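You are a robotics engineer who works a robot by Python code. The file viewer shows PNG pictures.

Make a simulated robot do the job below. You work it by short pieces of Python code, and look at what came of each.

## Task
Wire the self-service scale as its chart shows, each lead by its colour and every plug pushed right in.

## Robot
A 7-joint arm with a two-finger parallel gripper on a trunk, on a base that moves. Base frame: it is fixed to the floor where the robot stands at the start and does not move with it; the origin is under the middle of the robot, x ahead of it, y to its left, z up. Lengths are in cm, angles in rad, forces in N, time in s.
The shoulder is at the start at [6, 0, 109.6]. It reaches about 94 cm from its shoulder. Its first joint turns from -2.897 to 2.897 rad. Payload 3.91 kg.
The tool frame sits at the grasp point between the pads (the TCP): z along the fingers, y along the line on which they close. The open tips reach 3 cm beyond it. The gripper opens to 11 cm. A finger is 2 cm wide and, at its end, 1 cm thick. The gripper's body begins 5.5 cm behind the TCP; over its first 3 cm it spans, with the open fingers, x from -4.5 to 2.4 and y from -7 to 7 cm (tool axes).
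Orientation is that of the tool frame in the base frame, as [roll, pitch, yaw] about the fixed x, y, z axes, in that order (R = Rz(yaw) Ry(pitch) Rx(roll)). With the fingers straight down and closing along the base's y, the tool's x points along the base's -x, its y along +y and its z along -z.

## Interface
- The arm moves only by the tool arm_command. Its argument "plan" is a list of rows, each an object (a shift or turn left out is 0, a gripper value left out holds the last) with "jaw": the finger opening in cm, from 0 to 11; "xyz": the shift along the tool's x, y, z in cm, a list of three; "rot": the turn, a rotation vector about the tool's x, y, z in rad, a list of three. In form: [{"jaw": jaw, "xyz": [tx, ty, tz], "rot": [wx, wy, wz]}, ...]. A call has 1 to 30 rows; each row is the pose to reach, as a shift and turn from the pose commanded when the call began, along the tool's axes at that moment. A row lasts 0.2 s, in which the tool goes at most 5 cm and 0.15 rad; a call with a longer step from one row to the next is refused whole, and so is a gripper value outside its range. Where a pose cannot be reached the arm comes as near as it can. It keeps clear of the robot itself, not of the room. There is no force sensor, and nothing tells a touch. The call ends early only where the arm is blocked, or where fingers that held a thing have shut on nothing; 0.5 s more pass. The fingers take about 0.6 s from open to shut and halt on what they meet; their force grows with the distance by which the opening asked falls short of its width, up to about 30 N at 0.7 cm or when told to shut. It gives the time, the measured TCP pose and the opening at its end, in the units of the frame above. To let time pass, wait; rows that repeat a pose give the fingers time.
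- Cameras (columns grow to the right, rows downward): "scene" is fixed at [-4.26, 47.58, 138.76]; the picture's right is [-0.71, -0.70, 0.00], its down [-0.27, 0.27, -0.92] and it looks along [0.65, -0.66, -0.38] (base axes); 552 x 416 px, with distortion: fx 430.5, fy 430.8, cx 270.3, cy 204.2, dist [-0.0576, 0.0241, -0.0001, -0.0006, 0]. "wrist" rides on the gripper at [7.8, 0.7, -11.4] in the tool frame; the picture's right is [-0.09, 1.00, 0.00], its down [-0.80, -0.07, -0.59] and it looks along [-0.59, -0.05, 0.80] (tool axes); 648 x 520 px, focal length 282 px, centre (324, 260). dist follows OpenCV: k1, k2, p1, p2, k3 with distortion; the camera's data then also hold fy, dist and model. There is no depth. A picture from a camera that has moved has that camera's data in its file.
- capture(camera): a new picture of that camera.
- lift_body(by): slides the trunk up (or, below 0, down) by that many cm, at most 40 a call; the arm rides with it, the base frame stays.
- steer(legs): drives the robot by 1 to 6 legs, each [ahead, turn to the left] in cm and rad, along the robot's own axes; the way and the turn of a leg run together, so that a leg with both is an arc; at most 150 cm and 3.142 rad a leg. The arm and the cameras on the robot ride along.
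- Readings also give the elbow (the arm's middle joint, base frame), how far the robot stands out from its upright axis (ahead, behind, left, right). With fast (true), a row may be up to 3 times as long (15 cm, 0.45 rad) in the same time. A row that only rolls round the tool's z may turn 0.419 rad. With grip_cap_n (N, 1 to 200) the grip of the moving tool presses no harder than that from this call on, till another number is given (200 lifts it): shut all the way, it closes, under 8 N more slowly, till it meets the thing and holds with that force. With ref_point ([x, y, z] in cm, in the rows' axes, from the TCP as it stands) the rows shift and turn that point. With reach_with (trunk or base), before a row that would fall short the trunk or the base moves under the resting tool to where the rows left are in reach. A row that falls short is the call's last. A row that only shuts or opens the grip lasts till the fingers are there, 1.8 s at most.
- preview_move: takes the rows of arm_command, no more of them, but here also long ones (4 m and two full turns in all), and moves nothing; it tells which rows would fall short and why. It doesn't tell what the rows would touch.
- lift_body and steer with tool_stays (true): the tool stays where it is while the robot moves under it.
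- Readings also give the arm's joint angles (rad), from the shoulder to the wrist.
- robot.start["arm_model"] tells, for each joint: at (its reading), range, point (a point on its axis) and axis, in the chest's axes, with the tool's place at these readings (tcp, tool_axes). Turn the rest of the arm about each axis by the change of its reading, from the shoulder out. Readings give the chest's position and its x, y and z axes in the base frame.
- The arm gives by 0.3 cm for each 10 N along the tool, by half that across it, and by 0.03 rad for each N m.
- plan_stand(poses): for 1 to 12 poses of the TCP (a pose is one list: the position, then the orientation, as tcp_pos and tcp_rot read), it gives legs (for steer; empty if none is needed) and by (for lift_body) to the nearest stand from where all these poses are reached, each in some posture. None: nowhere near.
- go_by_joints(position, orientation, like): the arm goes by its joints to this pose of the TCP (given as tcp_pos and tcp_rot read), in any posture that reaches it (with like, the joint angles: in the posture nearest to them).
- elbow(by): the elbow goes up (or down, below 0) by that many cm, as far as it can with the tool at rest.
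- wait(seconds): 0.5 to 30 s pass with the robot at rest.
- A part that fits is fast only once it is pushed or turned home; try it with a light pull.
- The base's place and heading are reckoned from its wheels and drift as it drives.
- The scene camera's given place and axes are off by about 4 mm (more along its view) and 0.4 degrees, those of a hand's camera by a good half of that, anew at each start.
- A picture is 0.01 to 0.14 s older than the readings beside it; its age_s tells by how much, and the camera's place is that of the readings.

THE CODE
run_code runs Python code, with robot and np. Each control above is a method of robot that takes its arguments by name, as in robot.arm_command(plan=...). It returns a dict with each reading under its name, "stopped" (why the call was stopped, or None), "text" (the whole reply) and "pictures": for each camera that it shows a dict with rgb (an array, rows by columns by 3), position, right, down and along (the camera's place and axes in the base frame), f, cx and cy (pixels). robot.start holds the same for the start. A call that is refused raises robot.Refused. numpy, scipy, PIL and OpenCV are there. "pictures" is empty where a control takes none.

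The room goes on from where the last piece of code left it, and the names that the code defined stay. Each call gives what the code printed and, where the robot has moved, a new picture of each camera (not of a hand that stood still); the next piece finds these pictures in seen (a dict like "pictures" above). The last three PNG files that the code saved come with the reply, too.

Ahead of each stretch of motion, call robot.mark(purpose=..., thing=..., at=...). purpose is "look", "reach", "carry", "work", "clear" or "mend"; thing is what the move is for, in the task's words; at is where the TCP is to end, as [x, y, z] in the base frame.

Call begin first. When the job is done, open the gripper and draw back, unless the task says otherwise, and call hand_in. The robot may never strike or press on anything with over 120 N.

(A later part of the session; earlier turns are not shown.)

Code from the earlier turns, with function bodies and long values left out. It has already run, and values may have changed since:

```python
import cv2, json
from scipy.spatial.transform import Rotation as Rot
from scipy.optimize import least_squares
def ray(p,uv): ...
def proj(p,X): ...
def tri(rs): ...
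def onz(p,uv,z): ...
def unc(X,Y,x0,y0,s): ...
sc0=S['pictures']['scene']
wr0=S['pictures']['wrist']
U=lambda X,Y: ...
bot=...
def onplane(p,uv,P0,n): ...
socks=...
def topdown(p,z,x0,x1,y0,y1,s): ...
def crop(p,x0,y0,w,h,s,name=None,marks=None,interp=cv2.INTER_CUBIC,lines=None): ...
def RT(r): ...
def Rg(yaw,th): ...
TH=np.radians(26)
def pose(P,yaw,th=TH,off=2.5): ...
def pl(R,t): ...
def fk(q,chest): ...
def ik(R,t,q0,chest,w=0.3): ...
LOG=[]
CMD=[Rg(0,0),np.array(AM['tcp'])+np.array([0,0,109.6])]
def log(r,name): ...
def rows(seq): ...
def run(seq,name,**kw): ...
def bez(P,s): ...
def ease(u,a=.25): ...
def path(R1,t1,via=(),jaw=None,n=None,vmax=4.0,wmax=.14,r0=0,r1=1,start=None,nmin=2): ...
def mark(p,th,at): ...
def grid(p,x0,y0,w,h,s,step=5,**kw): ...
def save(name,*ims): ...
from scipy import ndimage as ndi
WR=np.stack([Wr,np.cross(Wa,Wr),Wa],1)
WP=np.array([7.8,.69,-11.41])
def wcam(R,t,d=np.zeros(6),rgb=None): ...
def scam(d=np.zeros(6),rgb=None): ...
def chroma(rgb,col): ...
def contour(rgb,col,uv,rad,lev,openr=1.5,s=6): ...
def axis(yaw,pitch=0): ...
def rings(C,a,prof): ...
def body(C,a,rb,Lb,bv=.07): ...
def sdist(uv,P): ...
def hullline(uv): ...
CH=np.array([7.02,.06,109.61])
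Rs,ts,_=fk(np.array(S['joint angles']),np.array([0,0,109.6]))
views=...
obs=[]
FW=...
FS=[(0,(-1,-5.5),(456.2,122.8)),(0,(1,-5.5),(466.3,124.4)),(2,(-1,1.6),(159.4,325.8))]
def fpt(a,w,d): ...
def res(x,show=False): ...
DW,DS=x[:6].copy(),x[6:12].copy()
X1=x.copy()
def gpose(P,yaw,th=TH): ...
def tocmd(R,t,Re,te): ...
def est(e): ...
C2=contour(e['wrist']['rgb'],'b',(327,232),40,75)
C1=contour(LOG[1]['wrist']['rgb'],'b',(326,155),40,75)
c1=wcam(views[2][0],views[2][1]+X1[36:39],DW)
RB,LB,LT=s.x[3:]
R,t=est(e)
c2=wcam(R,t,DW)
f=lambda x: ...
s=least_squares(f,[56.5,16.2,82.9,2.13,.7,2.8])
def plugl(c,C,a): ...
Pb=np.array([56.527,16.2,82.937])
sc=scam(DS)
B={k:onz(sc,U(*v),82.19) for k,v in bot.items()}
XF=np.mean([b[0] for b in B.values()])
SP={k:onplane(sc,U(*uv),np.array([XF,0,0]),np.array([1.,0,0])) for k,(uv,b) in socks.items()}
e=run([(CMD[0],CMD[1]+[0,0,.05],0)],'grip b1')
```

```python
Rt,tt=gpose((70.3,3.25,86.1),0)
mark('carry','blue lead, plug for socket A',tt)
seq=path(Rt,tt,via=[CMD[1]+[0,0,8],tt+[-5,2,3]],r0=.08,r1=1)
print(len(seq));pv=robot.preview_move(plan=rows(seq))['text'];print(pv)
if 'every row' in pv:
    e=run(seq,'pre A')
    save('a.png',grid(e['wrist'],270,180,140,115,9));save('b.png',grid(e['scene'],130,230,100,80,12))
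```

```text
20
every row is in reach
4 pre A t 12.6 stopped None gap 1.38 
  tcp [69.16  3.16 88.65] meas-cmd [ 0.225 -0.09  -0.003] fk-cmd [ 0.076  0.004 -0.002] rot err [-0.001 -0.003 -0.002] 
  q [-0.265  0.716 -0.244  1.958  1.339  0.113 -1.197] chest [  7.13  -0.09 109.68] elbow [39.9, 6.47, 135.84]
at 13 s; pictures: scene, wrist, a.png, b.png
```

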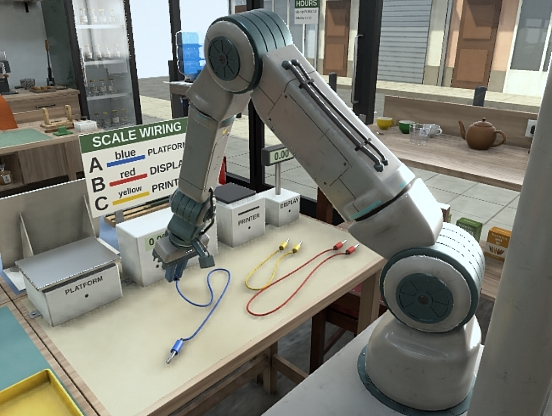

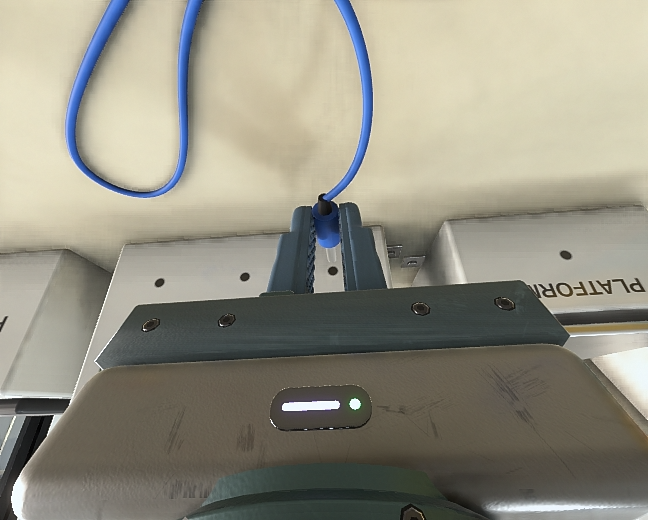

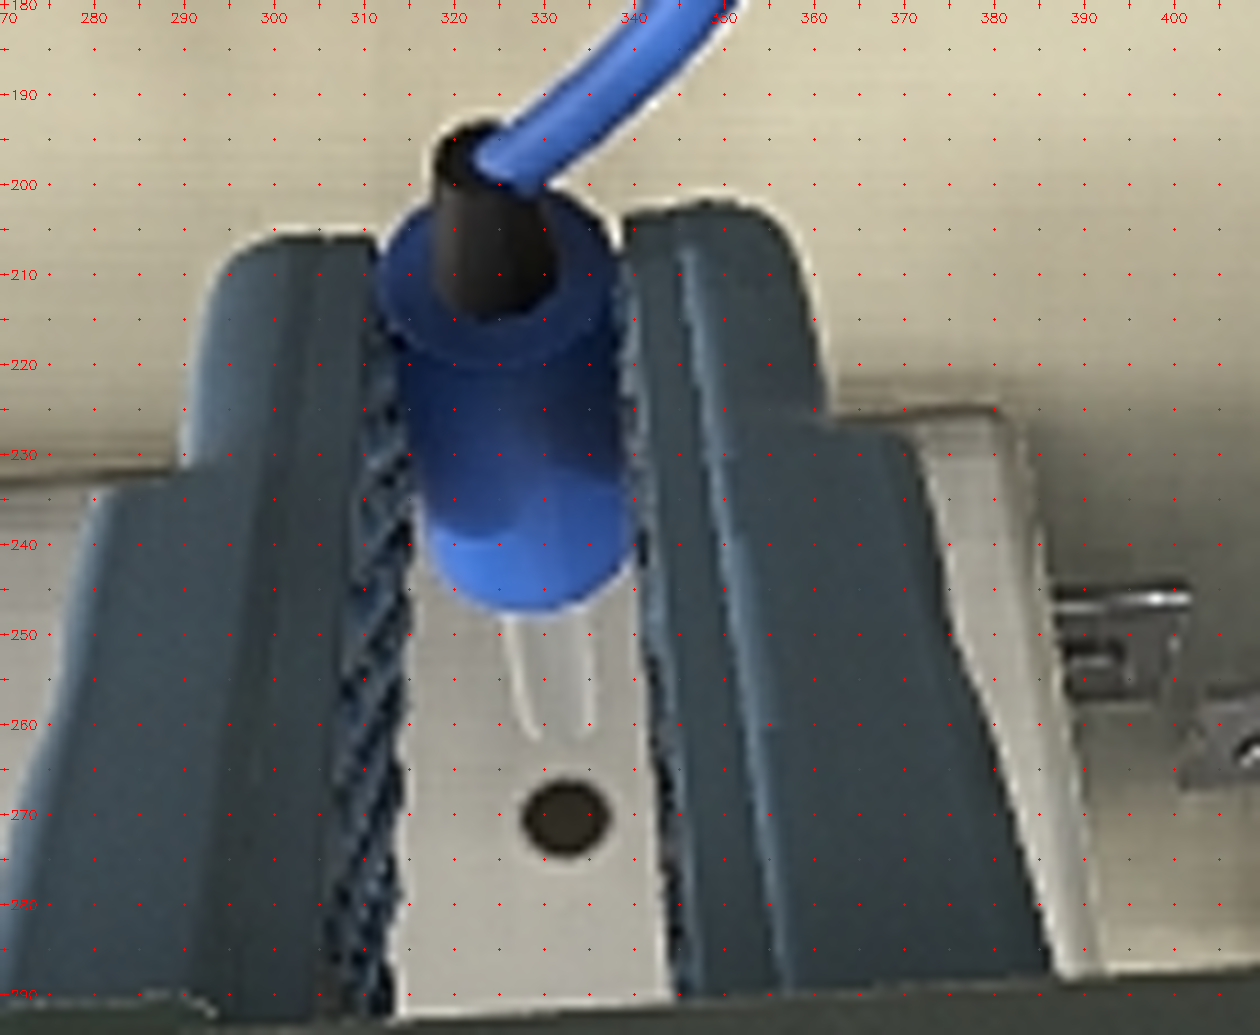

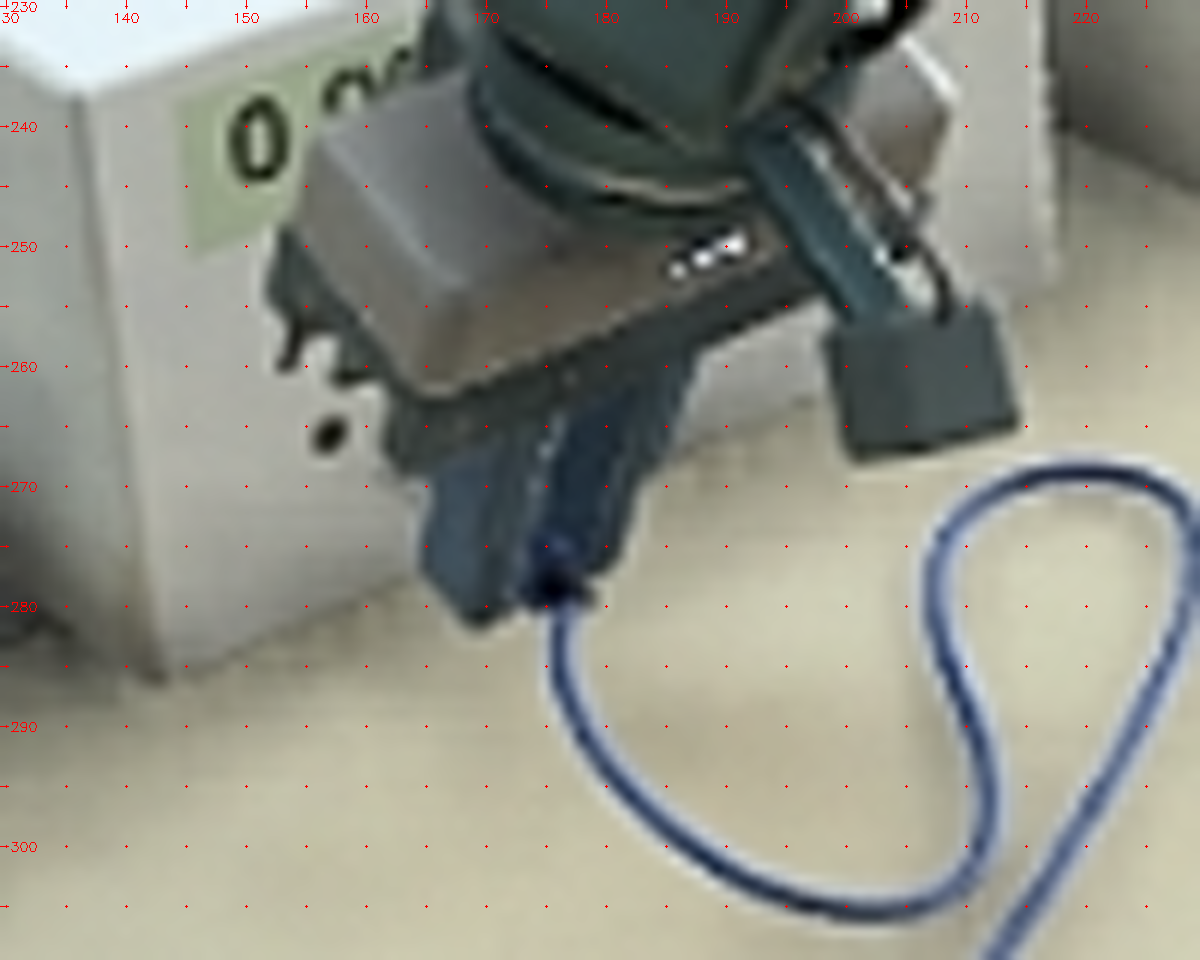

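```python
def hole(rgb,uv,rad):
    x0=int(round(uv[0]))-rad;y0=int(round(uv[1]))-rad
    g=rgb[y0:y0+2*rad+1,x0:x0+2*rad+1].astype(float)@[.3,.59,.11];s=8
    bg=np.median(np.r_[g[0],g[-1],g[:,0],g[:,-1]]);G_=cv2.resize(g,None,fx=s,fy=s,interpolation=cv2.INTER_CUBIC)
    lab,_=ndi.label(G_<(bg+g.min())/2);l=lab[int((rad+.5)*s),int((rad+.5)*s)];assert l>0
    yy,xx=np.nonzero(lab==l)
    return np.array([(xx.mean()+.5)/s-.5+x0,(yy.mean()+.5)/s-.5+y0]),(4*xx.std()/s,4*yy.std()/s)
HS={k:hole(sc0['rgb'],U(*uv),3)[0] for k,(uv,b) in socks.items()};print(HS)
HW=[]
for k,uv in{'A':(332,270),'B':(245,276),'C':(159,282),'PLAT':(565,255)}.items():
    h=hole(LOG[4]['wrist']['rgb'],uv,8);print(k,h);HW.append((4,k,h[0]))
R,t=est(LOG[4]);c4=wcam(R,t,DW,LOG[4]['wrist']['rgb'])
for _,k,h in HW:print(k,tri([ray(c4,h),ray(sc,HS[k])]))
g=c4['rgb'].astype(float)@[.3,.59,.11]
for u,v in[(140,243),(180,240),(220,237),(260,234),(372,225),(470,217),(520,214),(570,210),(620,206)]:
    pr=g[v-5:v+6,u-2:u+3].mean(1);print(u,v,pr.round(0),onz(c4,(u,v-5+np.argmin(pr)),82.19))
save('a.png',grid(c4,100,225,180,75,8));save('b.png',grid(c4,430,195,180,75,8))
```

```text
{'PLAT': array([ 86.171, 295.375]), 'A': array([157.018, 265.803]), 'B': array([181.36 , 255.605]), 'C': array([203.786, 246.214]), 'PR': array([248.872, 227.284]), 'D': array([289.086, 210.474])}
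A (array([332.387, 270.432]), (np.float64(9.74252612499564), np.float64(8.6165231807183)))
B (array([244.395, 276.478]), (np.float64(9.427709106662428), np.float64(8.584159793736513)))
C (array([159.143, 282.273]), (np.float64(9.514933619574911), np.float64(8.680871427366155)))
PLAT (array([565.355, 254.612]), (np.float64(11.599309550921198), np.float64(8.921608933757406)))
A (array([76.803,  3.408, 86.122]), [0.06794853780954217, 0.06794853780954205])
B (array([76.896, -3.637, 86.047]), [0.06010286957436347, 0.060102869574342035])
C (array([ 77.457, -11.071,  85.706]), [0.011990482937140046, 0.011990482937137855])
PLAT (array([76.85 , 20.891, 86.171]), [0.08802438181049216, 0.08802438181048731])
140 243 [138. 137. 127. 128. 126.  97. 113. 136. 130. 138. 136.] [ 76.665 -13.125  82.19 ]
180 240 [134. 110. 113.  97. 105.  95. 123. 126. 137. 131. 151.] [76.684 -9.549 82.19 ]
220 237 [137. 129. 122. 125. 122.  90. 108. 132. 122. 129. 130.] [76.703 -6.021 82.19 ]
260 234 [140. 120. 127. 113. 112.  90. 134. 130. 140. 134. 153.] [76.722 -2.54  82.19 ]
372 225 [156. 140. 127. 131. 137.  84.  81. 112. 104.  96. 100.] [76.832  6.969 82.19 ]
470 217 [135. 130. 111. 117. 103. 108.  85. 119. 121. 130. 125.] [76.778 14.985 82.19 ]
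520 214 [122. 112. 117. 104. 108.  91. 111. 116. 120. 119. 135.] [76.763 18.963 82.19 ]
570 210 [127. 114. 122. 111. 118.  88.  97. 121. 130. 125. 134.] [76.749 22.867 82.19 ]
620 206 [124. 116. 119. 107. 111.  97. 109. 113. 123. 120. 131.] [76.734 26.7   82.19 ]
at 13 s; pictures: a.png, b.png
```

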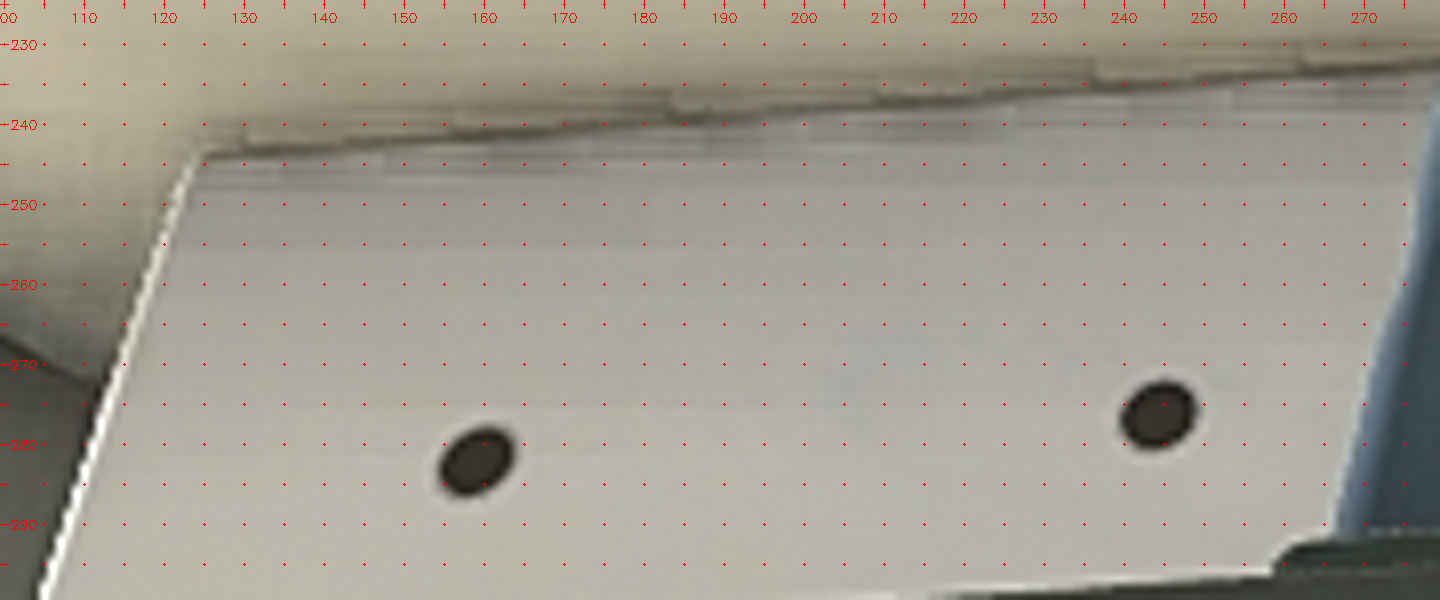

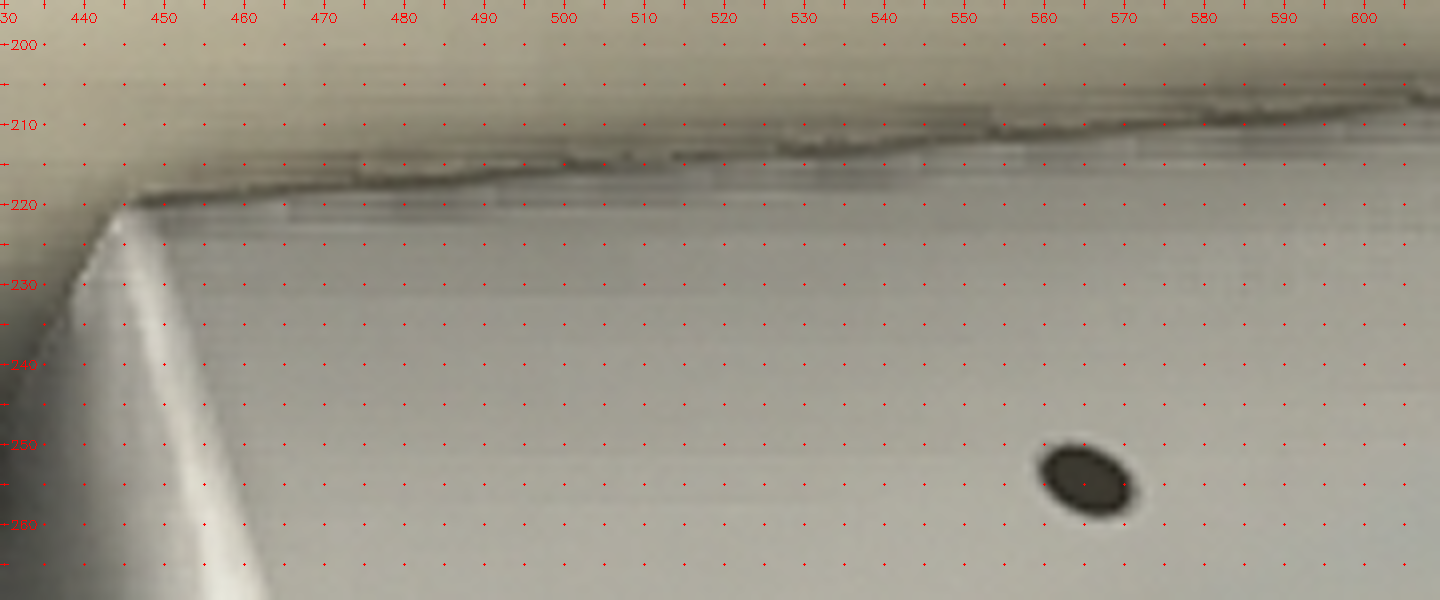

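```python
def edges(img,uvh,n=48,rng=2.5,keep=None):
    # img: scalar image, high outside; edge points along the normals of a closed outline
    d=np.r_[0,np.cumsum(np.linalg.norm(np.diff(uvh,axis=0),axis=1))];out=[]
    at=lambda s:np.array([np.interp(s%d[-1],d,uvh[:,0]),np.interp(s%d[-1],d,uvh[:,1])]);c=uvh.mean(0)
    for s in np.linspace(0,d[-1],n,endpoint=False):
        p=at(s);tg=at(s+1)-at(s-1);nn=np.array([tg[1],-tg[0]])/np.linalg.norm(tg)
        if nn@(p-c)<0:nn=-nn
        if keep and not keep(p,nn):continue
        ts=np.arange(-rng,rng+.01,.1);Q=p+np.outer(ts,nn)
        v=ndi.map_coordinates(img,[Q[:,1],Q[:,0]],order=1);g=np.gradient(v)
        g=np.clip(ndi.gaussian_filter1d(g,5),0,None);i=g.argmax()
        if g[i]<1.0 or i<3 or i>len(ts)-4:continue
        w=np.clip(g-.5*g[i],0,None);out.append(p+nn*(w@ts)/w.sum())
    return np.array(out)
views=[(Rs,ts,wr0['rgb'])]+[(*est(x),x['wrist']['rgb']) for x in LOG[:5]]
PB=X1[18:24].reshape(2,3);obs2=[]
tipend={(0,2):(329.5,198.6),(1,2):(380,194.7),(0,3):(330.9,260.5),(1,4):(384.5,256.1)}
for k,vs in[(0,[0,1,2,3]),(1,[0,1,2,4])]:
    for i in vs:
        c=wcam(*views[i][:2],DW);C=np.r_[PB[k,:2],82.94];a=axis(PB[k,2])
        back=proj(c,C-a)-proj(c,C);back/=np.linalg.norm(back)
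        E=edges(views[i][2][...,0].astype(float),hullline(proj(c,body(C,a,.74,2.9))),keep=lambda p,n:n@back<.75)
        obs2.append((k,i,E))
def pin(C,a,Lb,Lt): return rings(C,a,[(Lb/2,.3),(Lt-.12,.3),(Lt,.2)])
EB=[(140,243.2),(180,239.7),(220,237.2),(260,233.8),(372,225.4),(470,217.8),(520,214),(570,210.3),(620,206.1)]
names=list(HS)
def res(x,show=False):
    dw,ds=x[:6],x[6:12];w,d,rb,Lb,Lt,z=x[12:18];P=x[18:24].reshape(2,3);xf,kf,zs=x[24:27];ys=x[27:33];dv=x[33:].reshape(-1,6)
    V=[(Rot.from_rotvec(dv[i,3:]).as_matrix()@views[i][0],views[i][1]+dv[i,:3]) for i in range(6)]
    cams=[wcam(*V[i],dw) for i in range(6)];sc=scam(ds)
    sg=np.array([.15,.08,.05,.05,.05,.05])[:,None]
    r=[dw[:3]/.22,dw[3:]/.004,ds[:3]/.45,ds[3:]/.007,[(w-.97)/.05,(d-.05)/.1],(dv[:,:3]/sg).ravel(),(dv[:,3:]/.0015).ravel()]
    c0=wcam(np.eye(3),np.zeros(3),dw)
    for a,uv in FW:r.append((proj(c0,fpt(a,w,d))-uv)/.4)
    for i,a,uv in FS:r.append((proj(sc,V[i][0]@fpt(a,w,d)+V[i][1])-uv)/.5)
    for k,i,C,tip in obs:
        c=np.r_[P[k,:2],z];a=axis(P[k,2])
        if i==3:
            sd=sdist(proj(sc,body(c,a,rb,Lb)),C);r.append((sd-sd.mean())/1.5)
        if i!=2:r.append((proj(sc if i==3 else cams[i],c+a*Lt)-tip)/.7)
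    for k,i,E in obs2:
        c=np.r_[P[k,:2],z];a=axis(P[k,2]);sd=sdist(proj(cams[i],body(c,a,rb,Lb)),E);r.append(sd/.6)
        if show:print(k,i,len(E),sd.mean().round(2),sd.std().round(2))
        if (k,i) in tipend:
            r.append(sdist(proj(cams[i],pin(c,a,Lb,Lt)),np.array([tipend[k,i]]))/.4)
            if show:print('  tip',r[-1]*.4)
    SS={n:np.array([xf+kf*y,y,zs]) for n,y in zip(names,ys)}
    for n in names:
        r.append((proj(sc,SS[n])-HS[n])/.25)
        if show:print(n,r[-1]*.25)
    for i,n,uv in HW:
        r.append((proj(cams[i+1],SS[n])-uv)/.25)
        if show:print('w',n,r[-1]*.25)
    eb=[onz(cams[5],uv,z-rb) for uv in EB];r.append([(p[0]-xf-kf*p[1])/.2 for p in eb])
    if show:print(np.array(r[-1])*.2)
    return np.concatenate(r)
x0=np.r_[X1[:24],76.8,0,86.15,[SP[n][1] for n in names],np.zeros(36)]
s=least_squares(res,x0,x_scale='jac',loss='soft_l1');x=s.x;res(x,True)
sd=np.sqrt(np.diag(np.linalg.inv(s.jac.T@s.jac)))
print('dw',x[:6],sd[:6],'\nds',x[6:12],sd[6:12],'\nw,d,rb,Lb,Lt,z',x[12:18],sd[12:18],'\nP',x[18:24],'\nface',x[24:33],sd[24:33],'\n',x[33:].reshape(-1,6))
X2=x.copy();dv=x[33:].reshape(-1,6)
V=[(Rot.from_rotvec(dv[i,3:]).as_matrix()@views[i][0],views[i][1]+dv[i,:3]) for i in range(6)]
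tipw=np.r_[x[18:20],x[17]]+axis(x[20])*x[16]
for i in(3,4):
    tl=V[i][0].T@(tipw-V[i][1]);print('tip in tool',tl,proj(wcam(np.eye(3),np.zeros(3),x[:6]),tl),'now',V[5][0]@tl+V[5][1])
```

```text
0 0 39 0.06 0.21
0 1 41 0.08 0.25
0 2 41 0.03 0.35
  tip [-0.048]
0 3 32 -0.17 0.36
  tip [-0.288]
1 0 41 0.09 0.23
1 1 41 0.06 0.2
1 2 40 0.03 0.24
  tip [-0.206]
1 4 39 0.06 0.47
  tip [0.004]
PLAT [-0.047  0.139]
A [0.062 0.006]
B [0.044 0.009]
C [0.005 0.012]
PR [0.007 0.016]
D [-0.026 -0.062]
w A [0.02  0.047]
w B [0.011 0.004]
w C [0.002 0.026]
w PLAT [-0.033 -0.02 ]
[ 0.085  0.009  0.088  0.029  0.035  0.004 -0.001  0.009 -0.052]
dw [-0.042 -0.149 -0.022 -0.     0.003  0.001] [0.049 0.036 0.066 0.002 0.002 0.002] 
ds [-0.76   0.415  0.114  0.003 -0.001 -0.005] [0.292 0.268 0.274 0.003 0.002 0.003] 
w,d,rb,Lb,Lt,z [ 0.972  0.083  0.719  2.893  4.262 82.83 ] [0.013 0.023 0.005 0.032 0.036 0.059] 
P [56.445 16.296  2.143 53.172 14.22   2.139] 
face [ 76.781   0.004  86.052  20.937   3.425  -3.557 -10.527 -26.47  -43.387] [0.12  0.004 0.063 0.084 0.054 0.067 0.105 0.189 0.293] 
 [[-0.01   0.178 -0.037  0.     0.001  0.001]
 [ 0.008 -0.004 -0.006 -0.    -0.    -0.   ]
 [-0.067  0.006  0.005  0.     0.    -0.   ]
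 [ 0.042 -0.014  0.014  0.     0.    -0.   ]
 [-0.003 -0.004 -0.014 -0.    -0.     0.   ]
 [ 0.014 -0.004 -0.    -0.     0.    -0.   ]]
tip in tool [-4.012  0.01   4.739] [330.803 257.806] now [74.601  3.42  86.086]
tip in tool [-4.062 -0.004  4.835] [330.634 257.594] now [74.688  3.407 86.022]
at 13 s; pictures: none, as the robot has not moved
```

```python
DW,DS=X2[:6].copy(),X2[6:12].copy();RB,LB,LT=X2[14:17];ZP=X2[17];sc=scam(DS)
SS={n:np.array([X2[24]+X2[25]*y,y,X2[26]]) for n,y in zip(names,X2[27:33])}
cT=wcam(np.eye(3),np.zeros(3),DW)
aT=np.array([-np.cos(TH),0,np.sin(TH)]);uT=np.array([-np.sin(TH),0,-np.cos(TH)])
TIP=np.array([-4.04,.035,4.79])+.11*uT
def sockerr(e,name,TIP,uv=None,rad=7):
    R,t=est(e);c=wcam(R,t,DW,e['wrist']['rgb']);p=proj(c,SS[name])
    h=hole(c['rgb'],p,rad) if uv is None else (np.array(uv),0)
    Sx=onplane(c,h[0],SS[name],np.array([1.,0,0]));tip=R@TIP+t
    print('pred',p,'seen',h,'socket',Sx,'tip',tip,'socket-tip',Sx-tip);return Sx-tip
def near(e,name,TIP,fn='a.png'):
    R,t=est(e);c=wcam(R,t,DW,e['wrist']['rgb'])
    L=[hullline(proj(c,rings(SS[name],np.array([1.,0,0]),[(0,.375)]))),hullline(proj(cT,pin(TIP-aT*LT,aT,LB,LT))),hullline(proj(cT,body(TIP-aT*LT,aT,RB,LB)))]
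    c2=dict(c);g=c['rgb'].astype(float);m=np.median(g[252:270,318:324].reshape(-1,3),0);c2['rgb']=np.clip((g-m)*3.5+128,0,255).astype(np.uint8)
    save(fn,grid(c,308,190,40,95,12),crop(c2,308,190,40,95,12),crop(c,308,190,40,95,12,lines=L))
sockerr(LOG[4],'A',TIP)
mark('work','blue lead, push plug into socket A',CMD[1]+[4.95,0,-.1])
e=run(path(CMD[0],CMD[1]+[1.7,-.02,-.11],n=3),'mouth A');near(e,'A',TIP);R,t=est(e);print(R@TIP+t,SS['A'])
```

```text
pred [332.336 270.56 ] seen (array([332.388, 270.428]), (np.float64(9.782772112699782), np.float64(8.665056837251898))) socket [76.794  3.43  86.041] tip [74.634  3.451 86.163] socket-tip [ 2.16  -0.021 -0.122]
5 mouth A t 13.7 stopped None gap 1.38 
  tcp [70.88  3.29 88.64] meas-cmd [0.245 0.06  0.097] fk-cmd [ 0.172 -0.034  0.012] rot err [-0.001 -0.003  0.   ] 
  q [-0.326  0.759 -0.333  1.895  1.274  0.178 -1.098] chest [  7.13  -0.12 109.68] elbow [41.08, 8.08, 135.13]
[76.437  3.426 86.082] [76.794  3.425 86.052]
at 14 s; pictures: scene, wrist, a.png
```

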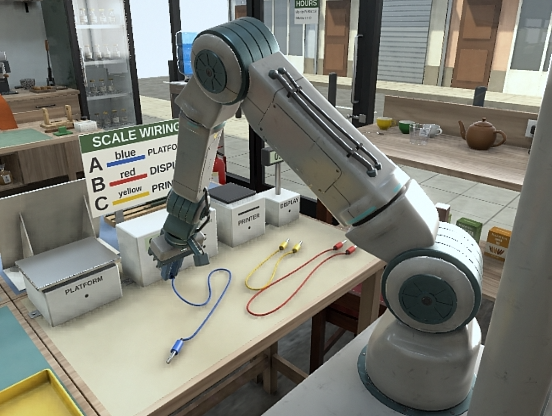

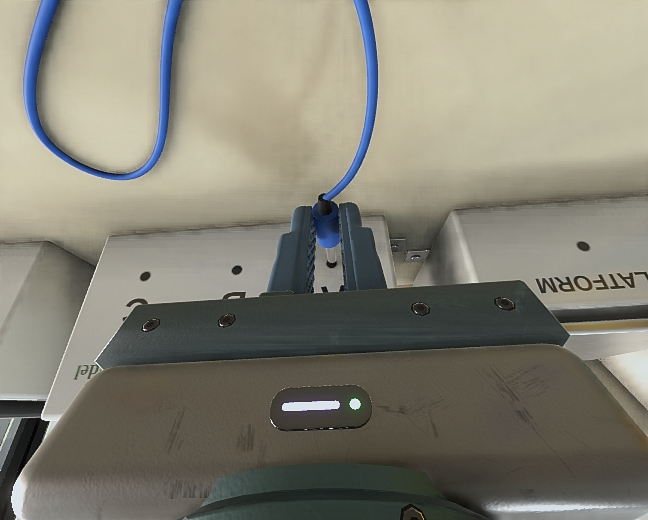

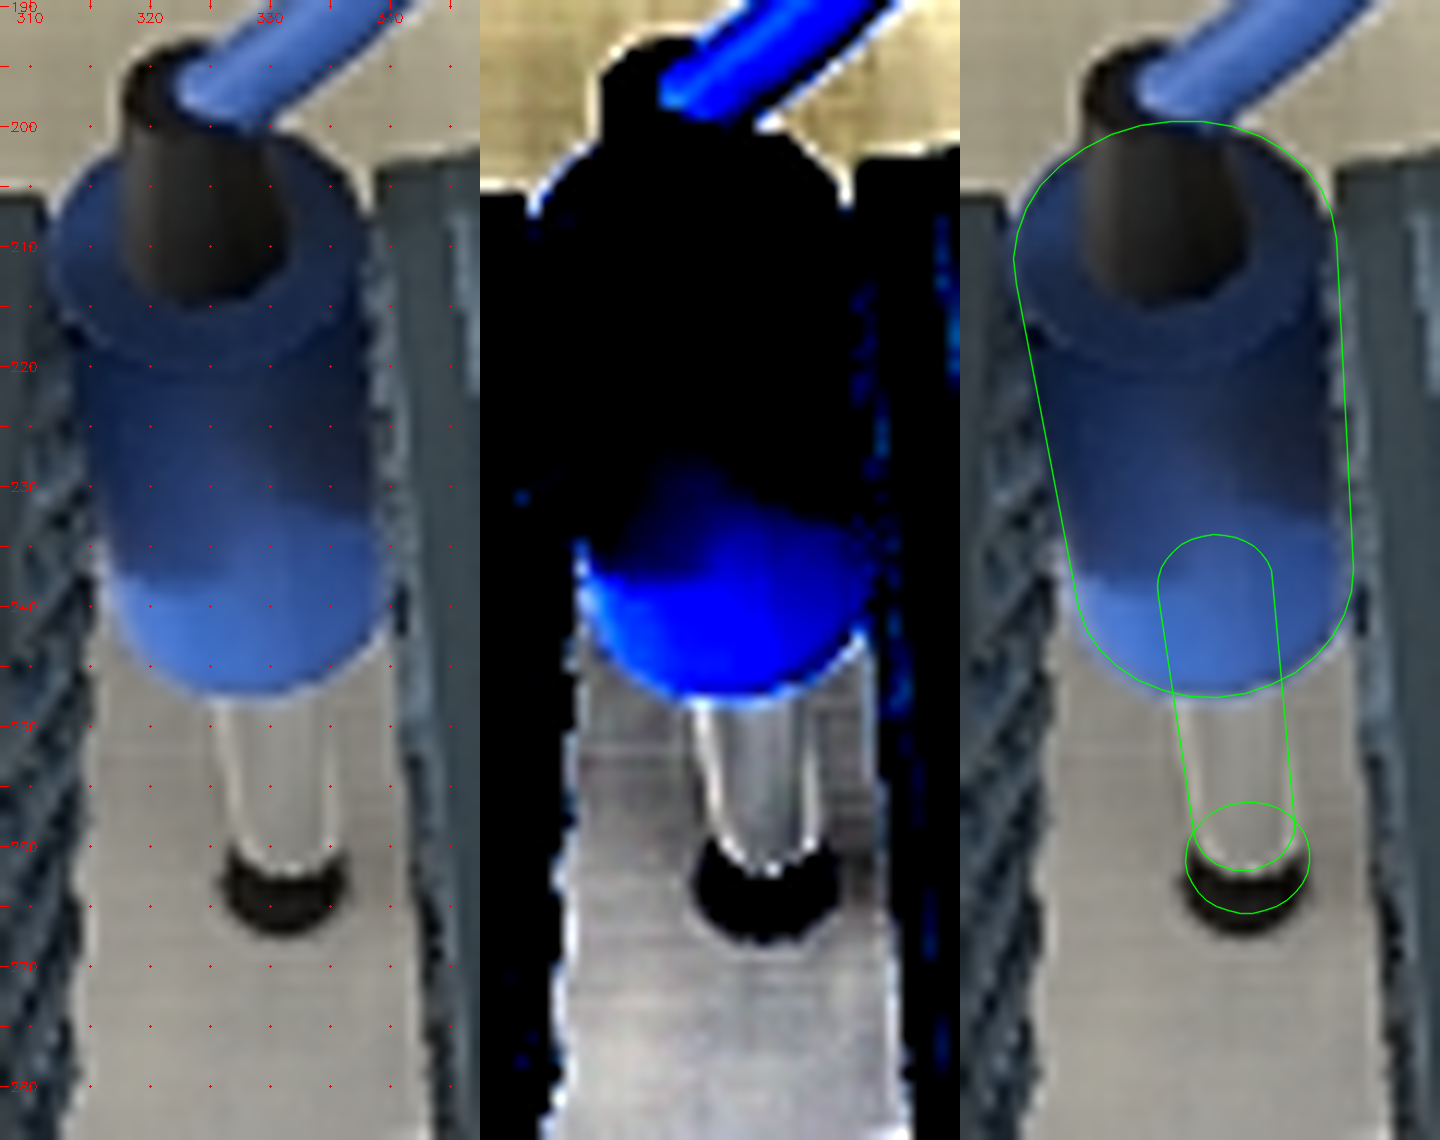

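```python
def loc(e,use,extra={},show=True):
    R,t=est(e);c=wcam(R,t,DW);ob=dict(extra)
    for n in use: ob[n]=hole(e['wrist']['rgb'],proj(c,SS[n]),9)[0]
    def cam(x): return Rot.from_rotvec(x[3:]).as_matrix()@R,t+x[:3]
    f=lambda x:np.r_[np.concatenate([(proj(wcam(*cam(x),DW),SS[n])-uv)/(.3 if n in extra else .15) for n,uv in ob.items()]),x[:3]/.15,x[3:]/.004]
    s=least_squares(f,np.zeros(6))
    if show:print(ob,'\ndelta',s.x[:3],s.x[3:]*1000,'res',s.fun[:-6])
    return cam(s.x)
R,t=loc(e,['B','C','PLAT'],{'A':np.array([331.0,262.9])});print('socket-tip',SS['A']-(R@TIP+t))
R,t=loc(LOG[4],['A','B','C','PLAT']);print('socket-tip',SS['A']-(R@TIP+t))
for x in LOG:
    Rq,tq,_=fk(x['q'],CH);w=x['wrist'];Rc=np.stack([w['right'],w['down'],w['along']],1)@WR.T
    print(x['t']-tq,w['position']-Rq@WP-tq,x['ct']-tq,'rot*1000',*[1000*Rot.from_matrix(A@Rq.T).as_rotvec() for A in(x['R'],Rc,x['cR'])],w['age_s'])
w2=robot.capture(camera='wrist')['pictures']['wrist'];print(hole(w2['rgb'],(237,270),9),hole(e['wrist']['rgb'],(237,270),9))
```

```text
{'A': array([331. , 262.9]), 'B': array([236.434, 269.594]), 'C': array([144.787, 275.9  ]), 'PLAT': array([582.821, 245.816])} 
delta [-0.099  0.039 -0.116] [-0.771  0.677 -0.009] res [ 0.456  0.595 -0.231 -0.055  0.048 -0.154 -0.033 -0.16 ]
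socket-tip [ 0.457 -0.037  0.09 ]
{'A': array([332.39 , 270.428]), 'B': array([244.394, 276.478]), 'C': array([159.146, 282.274]), 'PLAT': array([565.355, 254.612])} 
delta [ 0.015 -0.002  0.   ] [-0.332 -0.028 -0.34 ] res [ 0.035  0.256  0.005 -0.118 -0.019 -0.048 -0.021 -0.086]
socket-tip [ 2.144 -0.021 -0.111]
[ 0.205 -0.141  0.06 ] [ 0.202 -0.162 -0.032] [ 0.055 -0.051 -0.   ] rot*1000 [-0.643  0.859 -0.208] [ 0.157  1.469 -1.669] [-0.052 -0.141  1.385] 0.016
[ 0.182  0.027 -0.109] [ 0.114  0.02  -0.045] [-0.101 -0.062 -0.082] rot*1000 [ 3.294 -0.375 -1.547] [-2.035  2.006 -2.06 ] [-2.626  2.845  2.511] 0.022
[ 0.342 -0.251 -0.041] [ 0.244 -0.159  0.035] [-0.003 -0.084  0.124] rot*1000 [ 0.145 -0.474 -3.618] [-4.237 -2.65  -5.526] [-5.721 -0.289 -5.952] 0.039
[ 0.235 -0.162 -0.118] [ 0.1    0.137 -0.057] [-0.08  -0.005  0.057] rot*1000 [ 0.916  0.525 -0.556] [-2.325  0.138 -0.245] [ 1.405 -3.778 -3.403] 0.039
[ 0.259 -0.244  0.07 ] [ 0.161 -0.188  0.197] [ 0.034 -0.154  0.072] rot*1000 [-1.891 -2.004 -3.312] [-0.527  1.79  -3.288] [-1.359  1.209 -1.457] 0.022
[ 0.183 -0.086  0.156] [ 0.182 -0.172  0.104] [-0.062 -0.146  0.058] rot*1000 [-1.968  0.554 -1.651] [-0.602  3.048 -2.626] [-1.439  3.769 -1.98 ] 0.038
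(array([236.435, 269.593]), (np.float64(10.099861960093525), np.float64(9.040076992192581))) (array([236.434, 269.593]), (np.float64(10.088233154531531), np.float64(9.035223571365183)))
at 14 s; pictures: none, as the robot has not moved
```

```python
p=CMD[1].copy()
e=run([(CMD[0],p+[.25,-.02,.08],None),(CMD[0],p+[.5,-.02,.08],None),(CMD[0],p+[.85,-.02,.08],None)],'start A');near(e,'A',TIP)
R,t=loc(e,['B','C','PLAT']);print('socket-tip',SS['A']-(R@TIP+t))
```

```text
6 start A t 14.8 stopped None gap 1.38 
  tcp [71.62  3.18 88.61] meas-cmd [ 0.135 -0.03  -0.013] fk-cmd [ 0.106 -0.06  -0.018] rot err [-0.001 -0.004  0.   ] 
  q [-0.347  0.777 -0.368  1.866  1.244  0.208 -1.056] chest [  7.12  -0.11 109.68] elbow [41.0, 8.37, 134.14]
{'B': array([233.081, 263.024]), 'C': array([138.209, 269.629]), 'PLAT': array([592.337, 237.98 ])} 
delta [-0.031  0.026 -0.064] [-0.49   0.296 -0.977] res [ 0.108 -0.044 -0.08   0.015 -0.018 -0.005]
socket-tip [-0.405  0.025 -0.014]
at 15 s; pictures: scene, wrist, a.png
```

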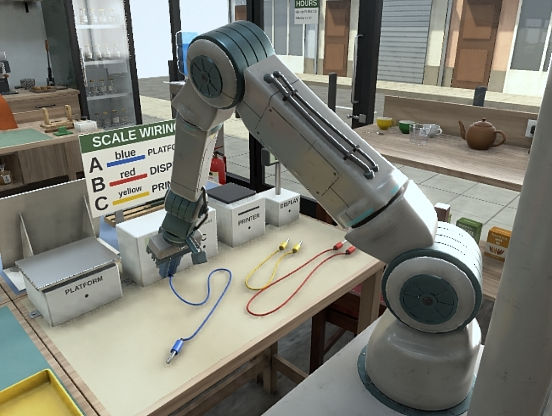

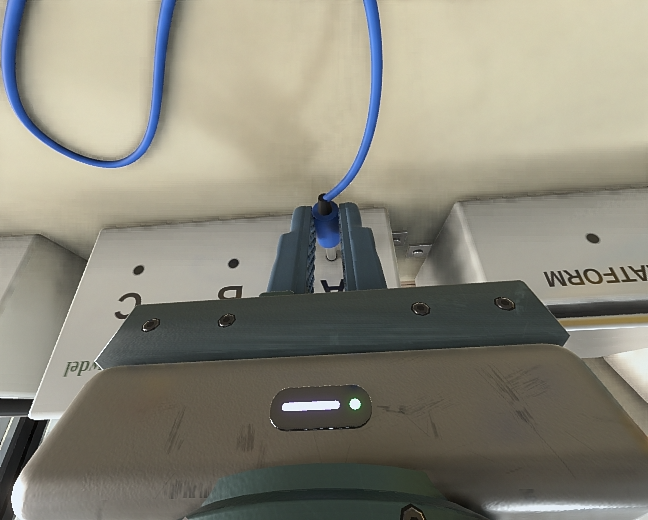

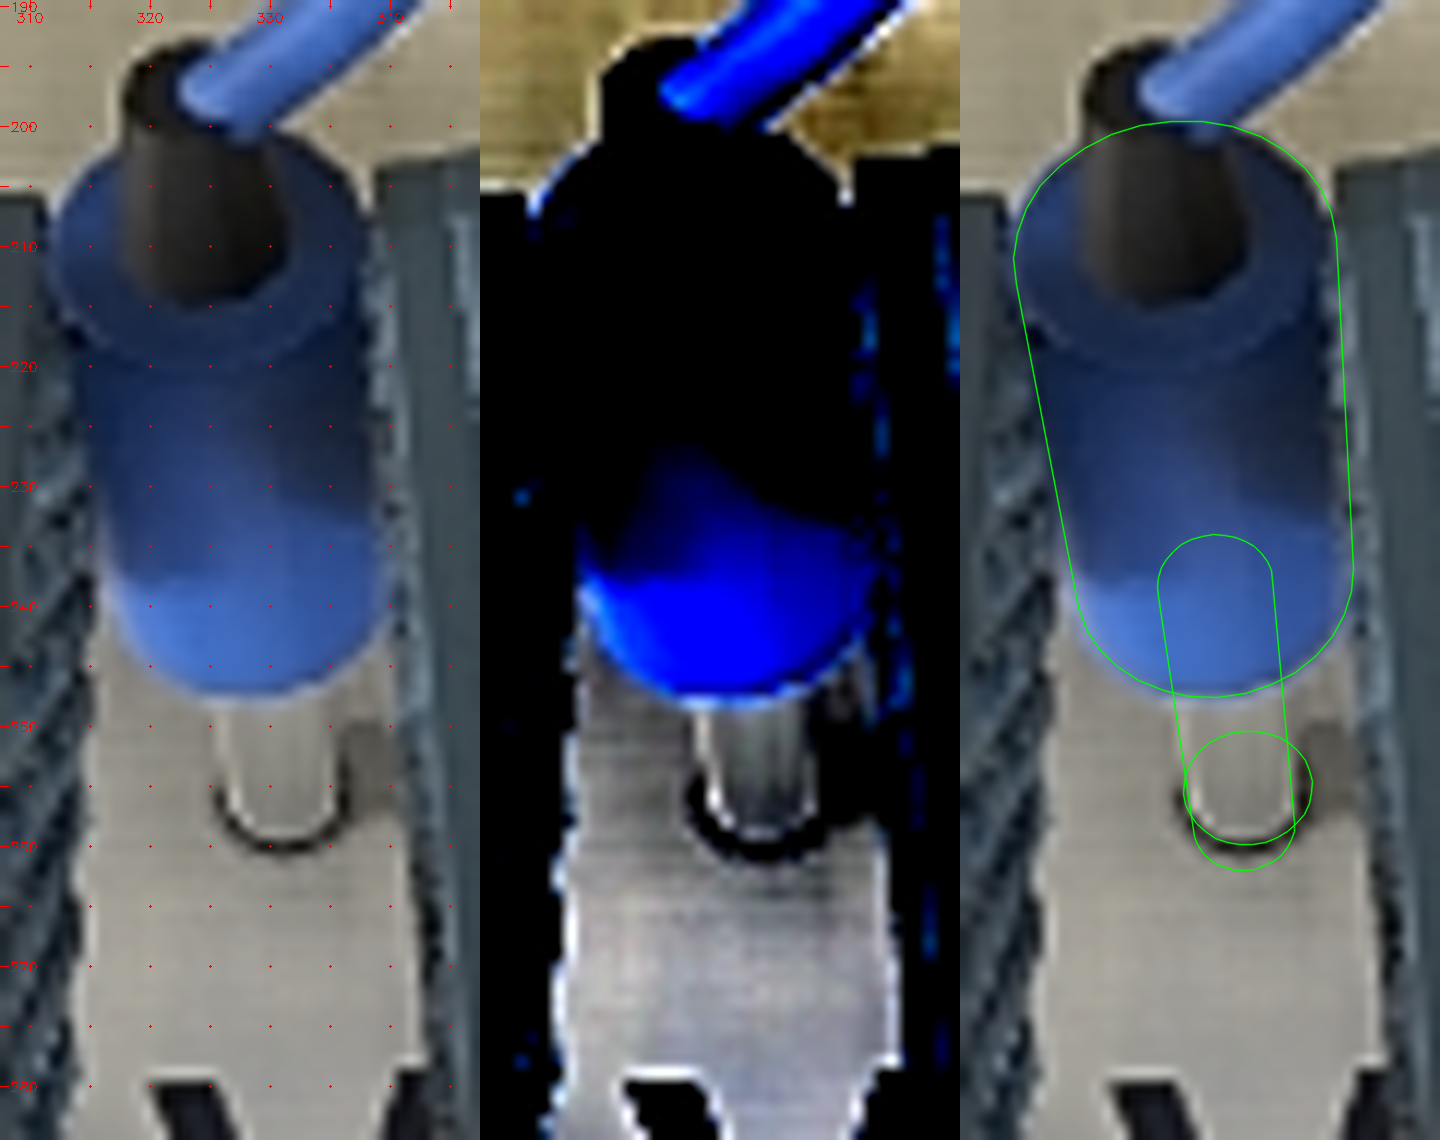

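```python
p=CMD[1].copy()
e=run(path(CMD[0],p+[2.72,0,0],n=6),'home A');near(e,'A',TIP)
R,t=loc(e,['B','C','PLAT']);print('socket-tip',SS['A']-(R@TIP+t),'pose-cmd',t-CMD[1],Rot.from_matrix(R@CMD[0].T).as_rotvec())
save('b.png',grid(e['scene'],115,215,100,80,12))
```

```text
7 home A t 16.5 stopped None gap 1.38 
  tcp [73.88  3.12 88.71] meas-cmd [-0.325 -0.09   0.087] fk-cmd [-0.412  0.091 -0.066] rot err [0.003 0.003 0.004] 
  q [-0.4    0.838 -0.461  1.772  1.162  0.298 -0.929] chest [  7.     0.02 109.66] elbow [42.13, 10.24, 132.5]
{'B': array([220.19 , 246.838]), 'C': array([115.096, 254.527]), 'PLAT': array([619.834, 217.476])} 
delta [-0.086  0.011  0.039] [ 1.008  0.064 -1.041] res [ 0.036 -0.116 -0.052  0.065  0.017  0.046]
socket-tip [-2.649  0.006 -0.036] pose-cmd [-0.478  0.142 -0.077] [0.003 0.006 0.004]
at 16 s; pictures: scene, wrist, a.png, b.png
```

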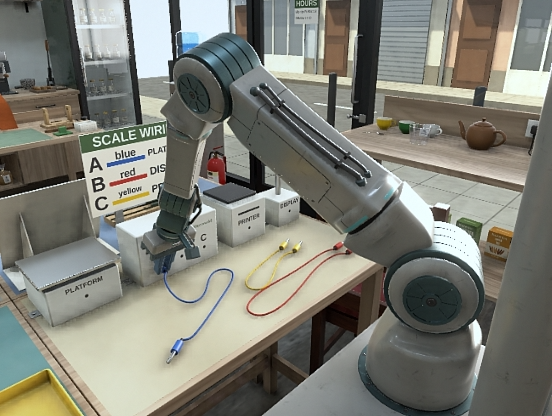

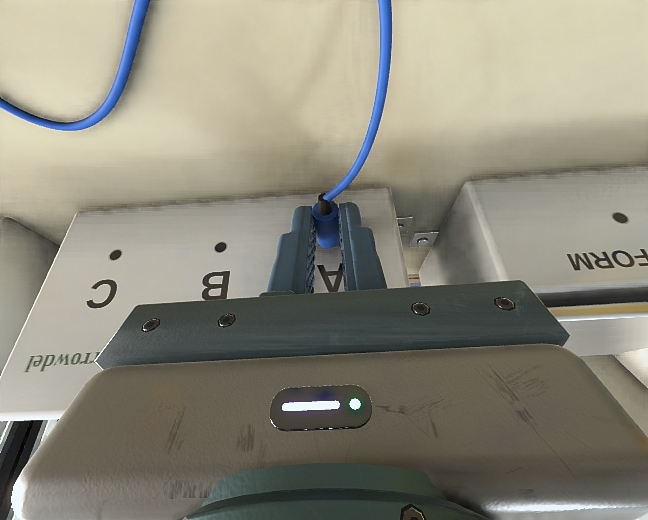

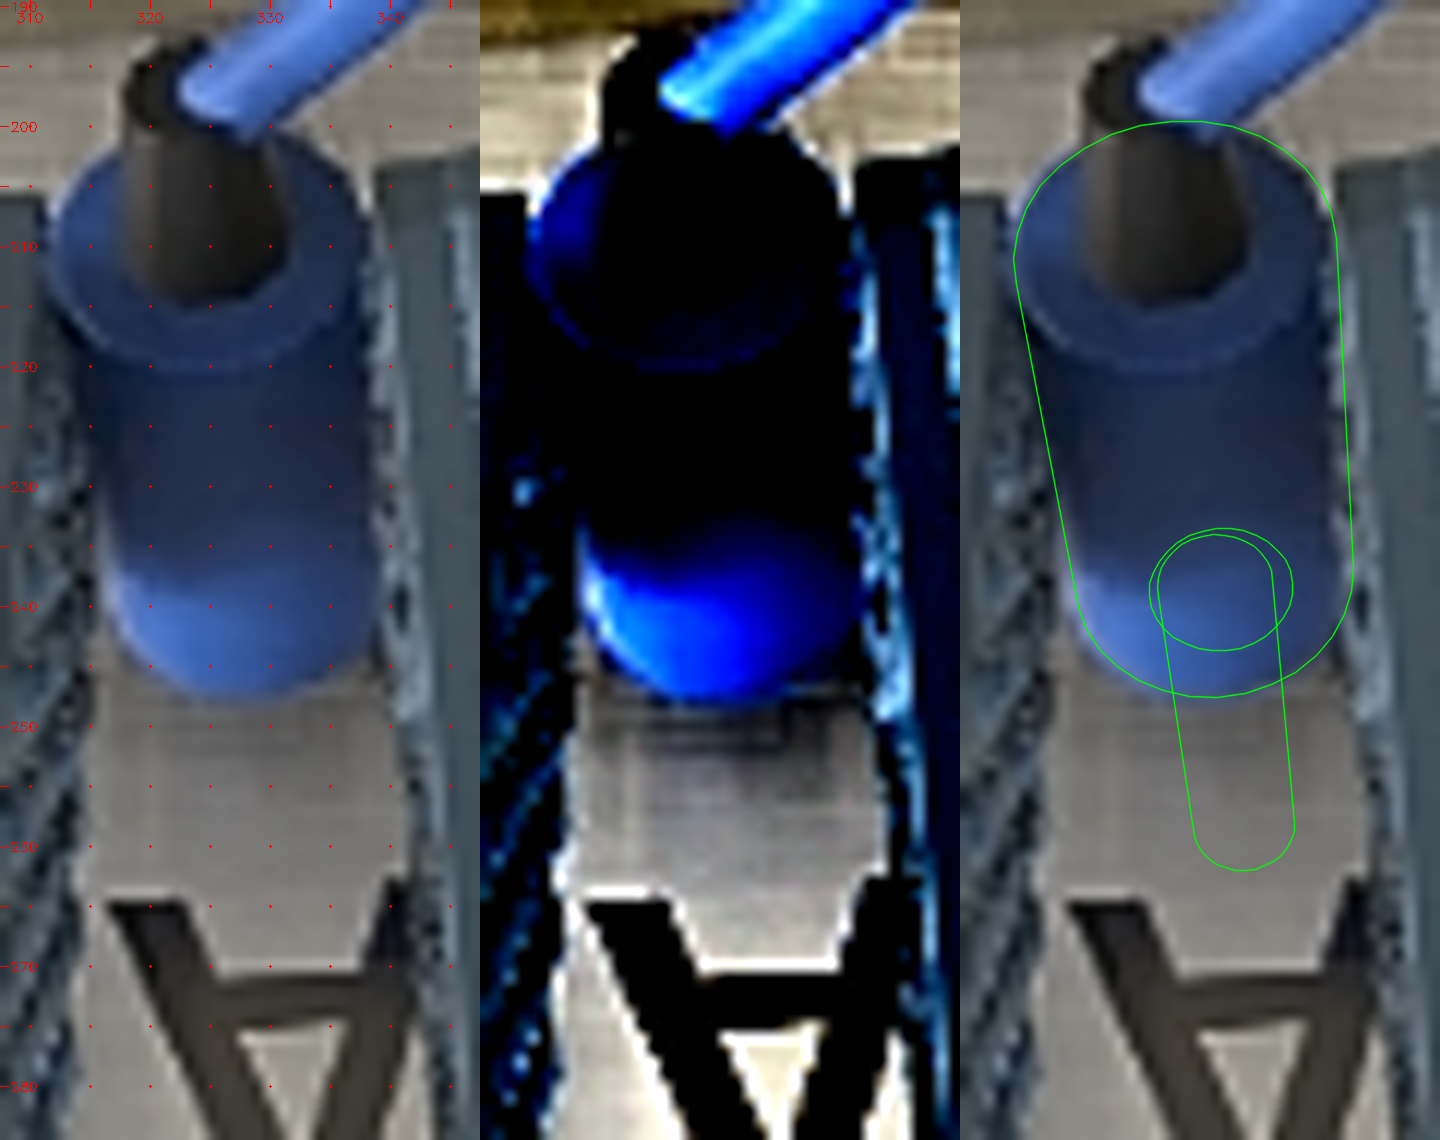

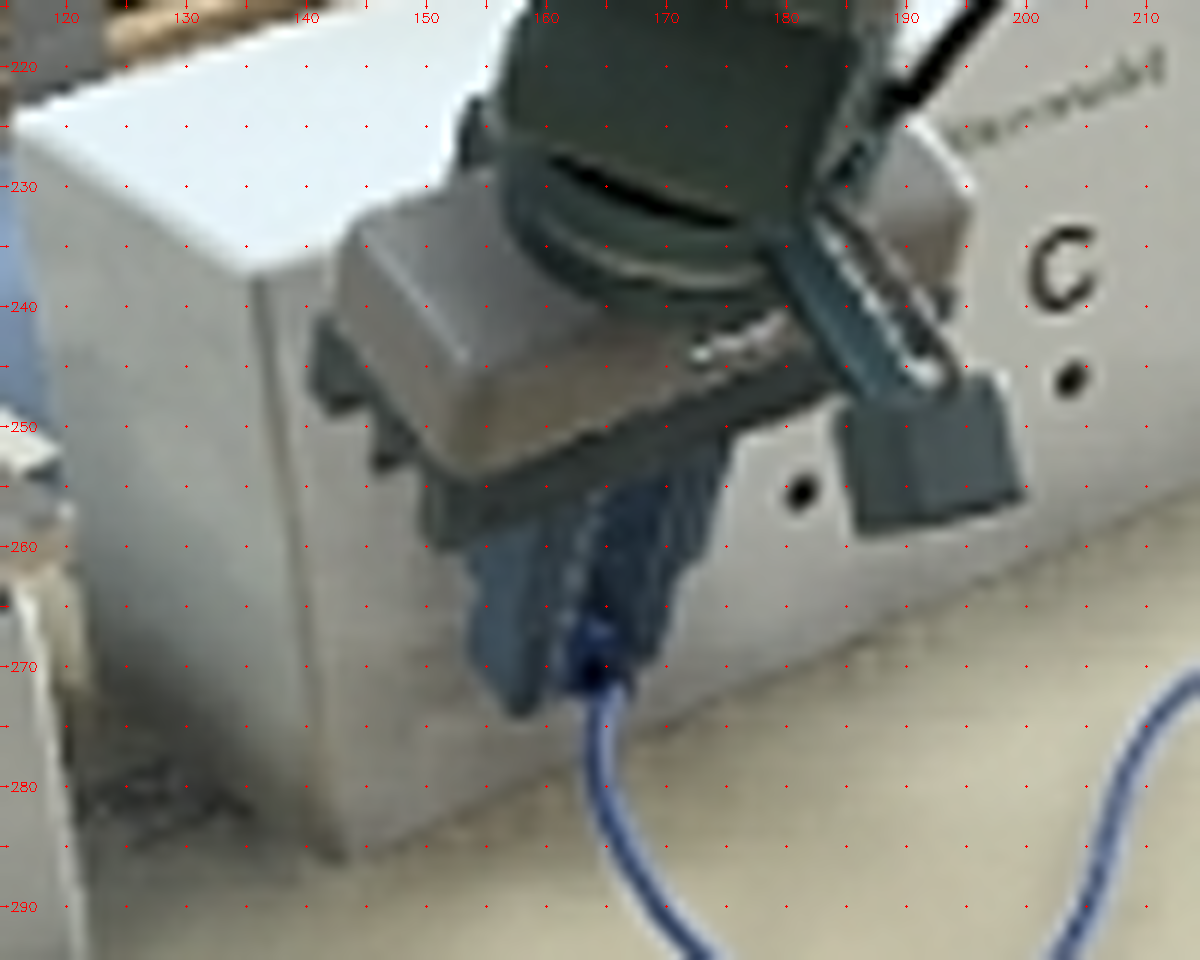

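```python
p=CMD[1].copy()
e=run(path(CMD[0],p+[.3,0,0],n=2),'press A');near(e,'A',TIP)
R,t=loc(e,['B','C','PLAT']);print('socket-tip',SS['A']-(R@TIP+t),'pose-cmd',t-CMD[1],Rot.from_matrix(R@CMD[0].T).as_rotvec())
```

```text
8 press A t 17.1 stopped None gap 1.38 
  tcp [74.01  3.09 88.68] meas-cmd [-0.495 -0.12   0.057] fk-cmd [-0.53   0.093 -0.04 ] rot err [0.003 0.003 0.004] 
  q [-0.403  0.843 -0.468  1.763  1.155  0.307 -0.918] chest [  6.97   0.02 109.66] elbow [41.94, 10.33, 131.98]
{'B': array([218.947, 245.466]), 'C': array([112.941, 253.288]), 'PLAT': array([622.327, 215.462])} 
delta [-0.112  0.013  0.016] [ 0.518  0.163 -1.291] res [ 0.059 -0.216 -0.073  0.143  0.013  0.055]
socket-tip [-2.832  0.001 -0.032] pose-cmd [-0.592  0.146 -0.074] [0.004 0.007 0.004]
at 17 s; pictures: scene, wrist, a.png
```

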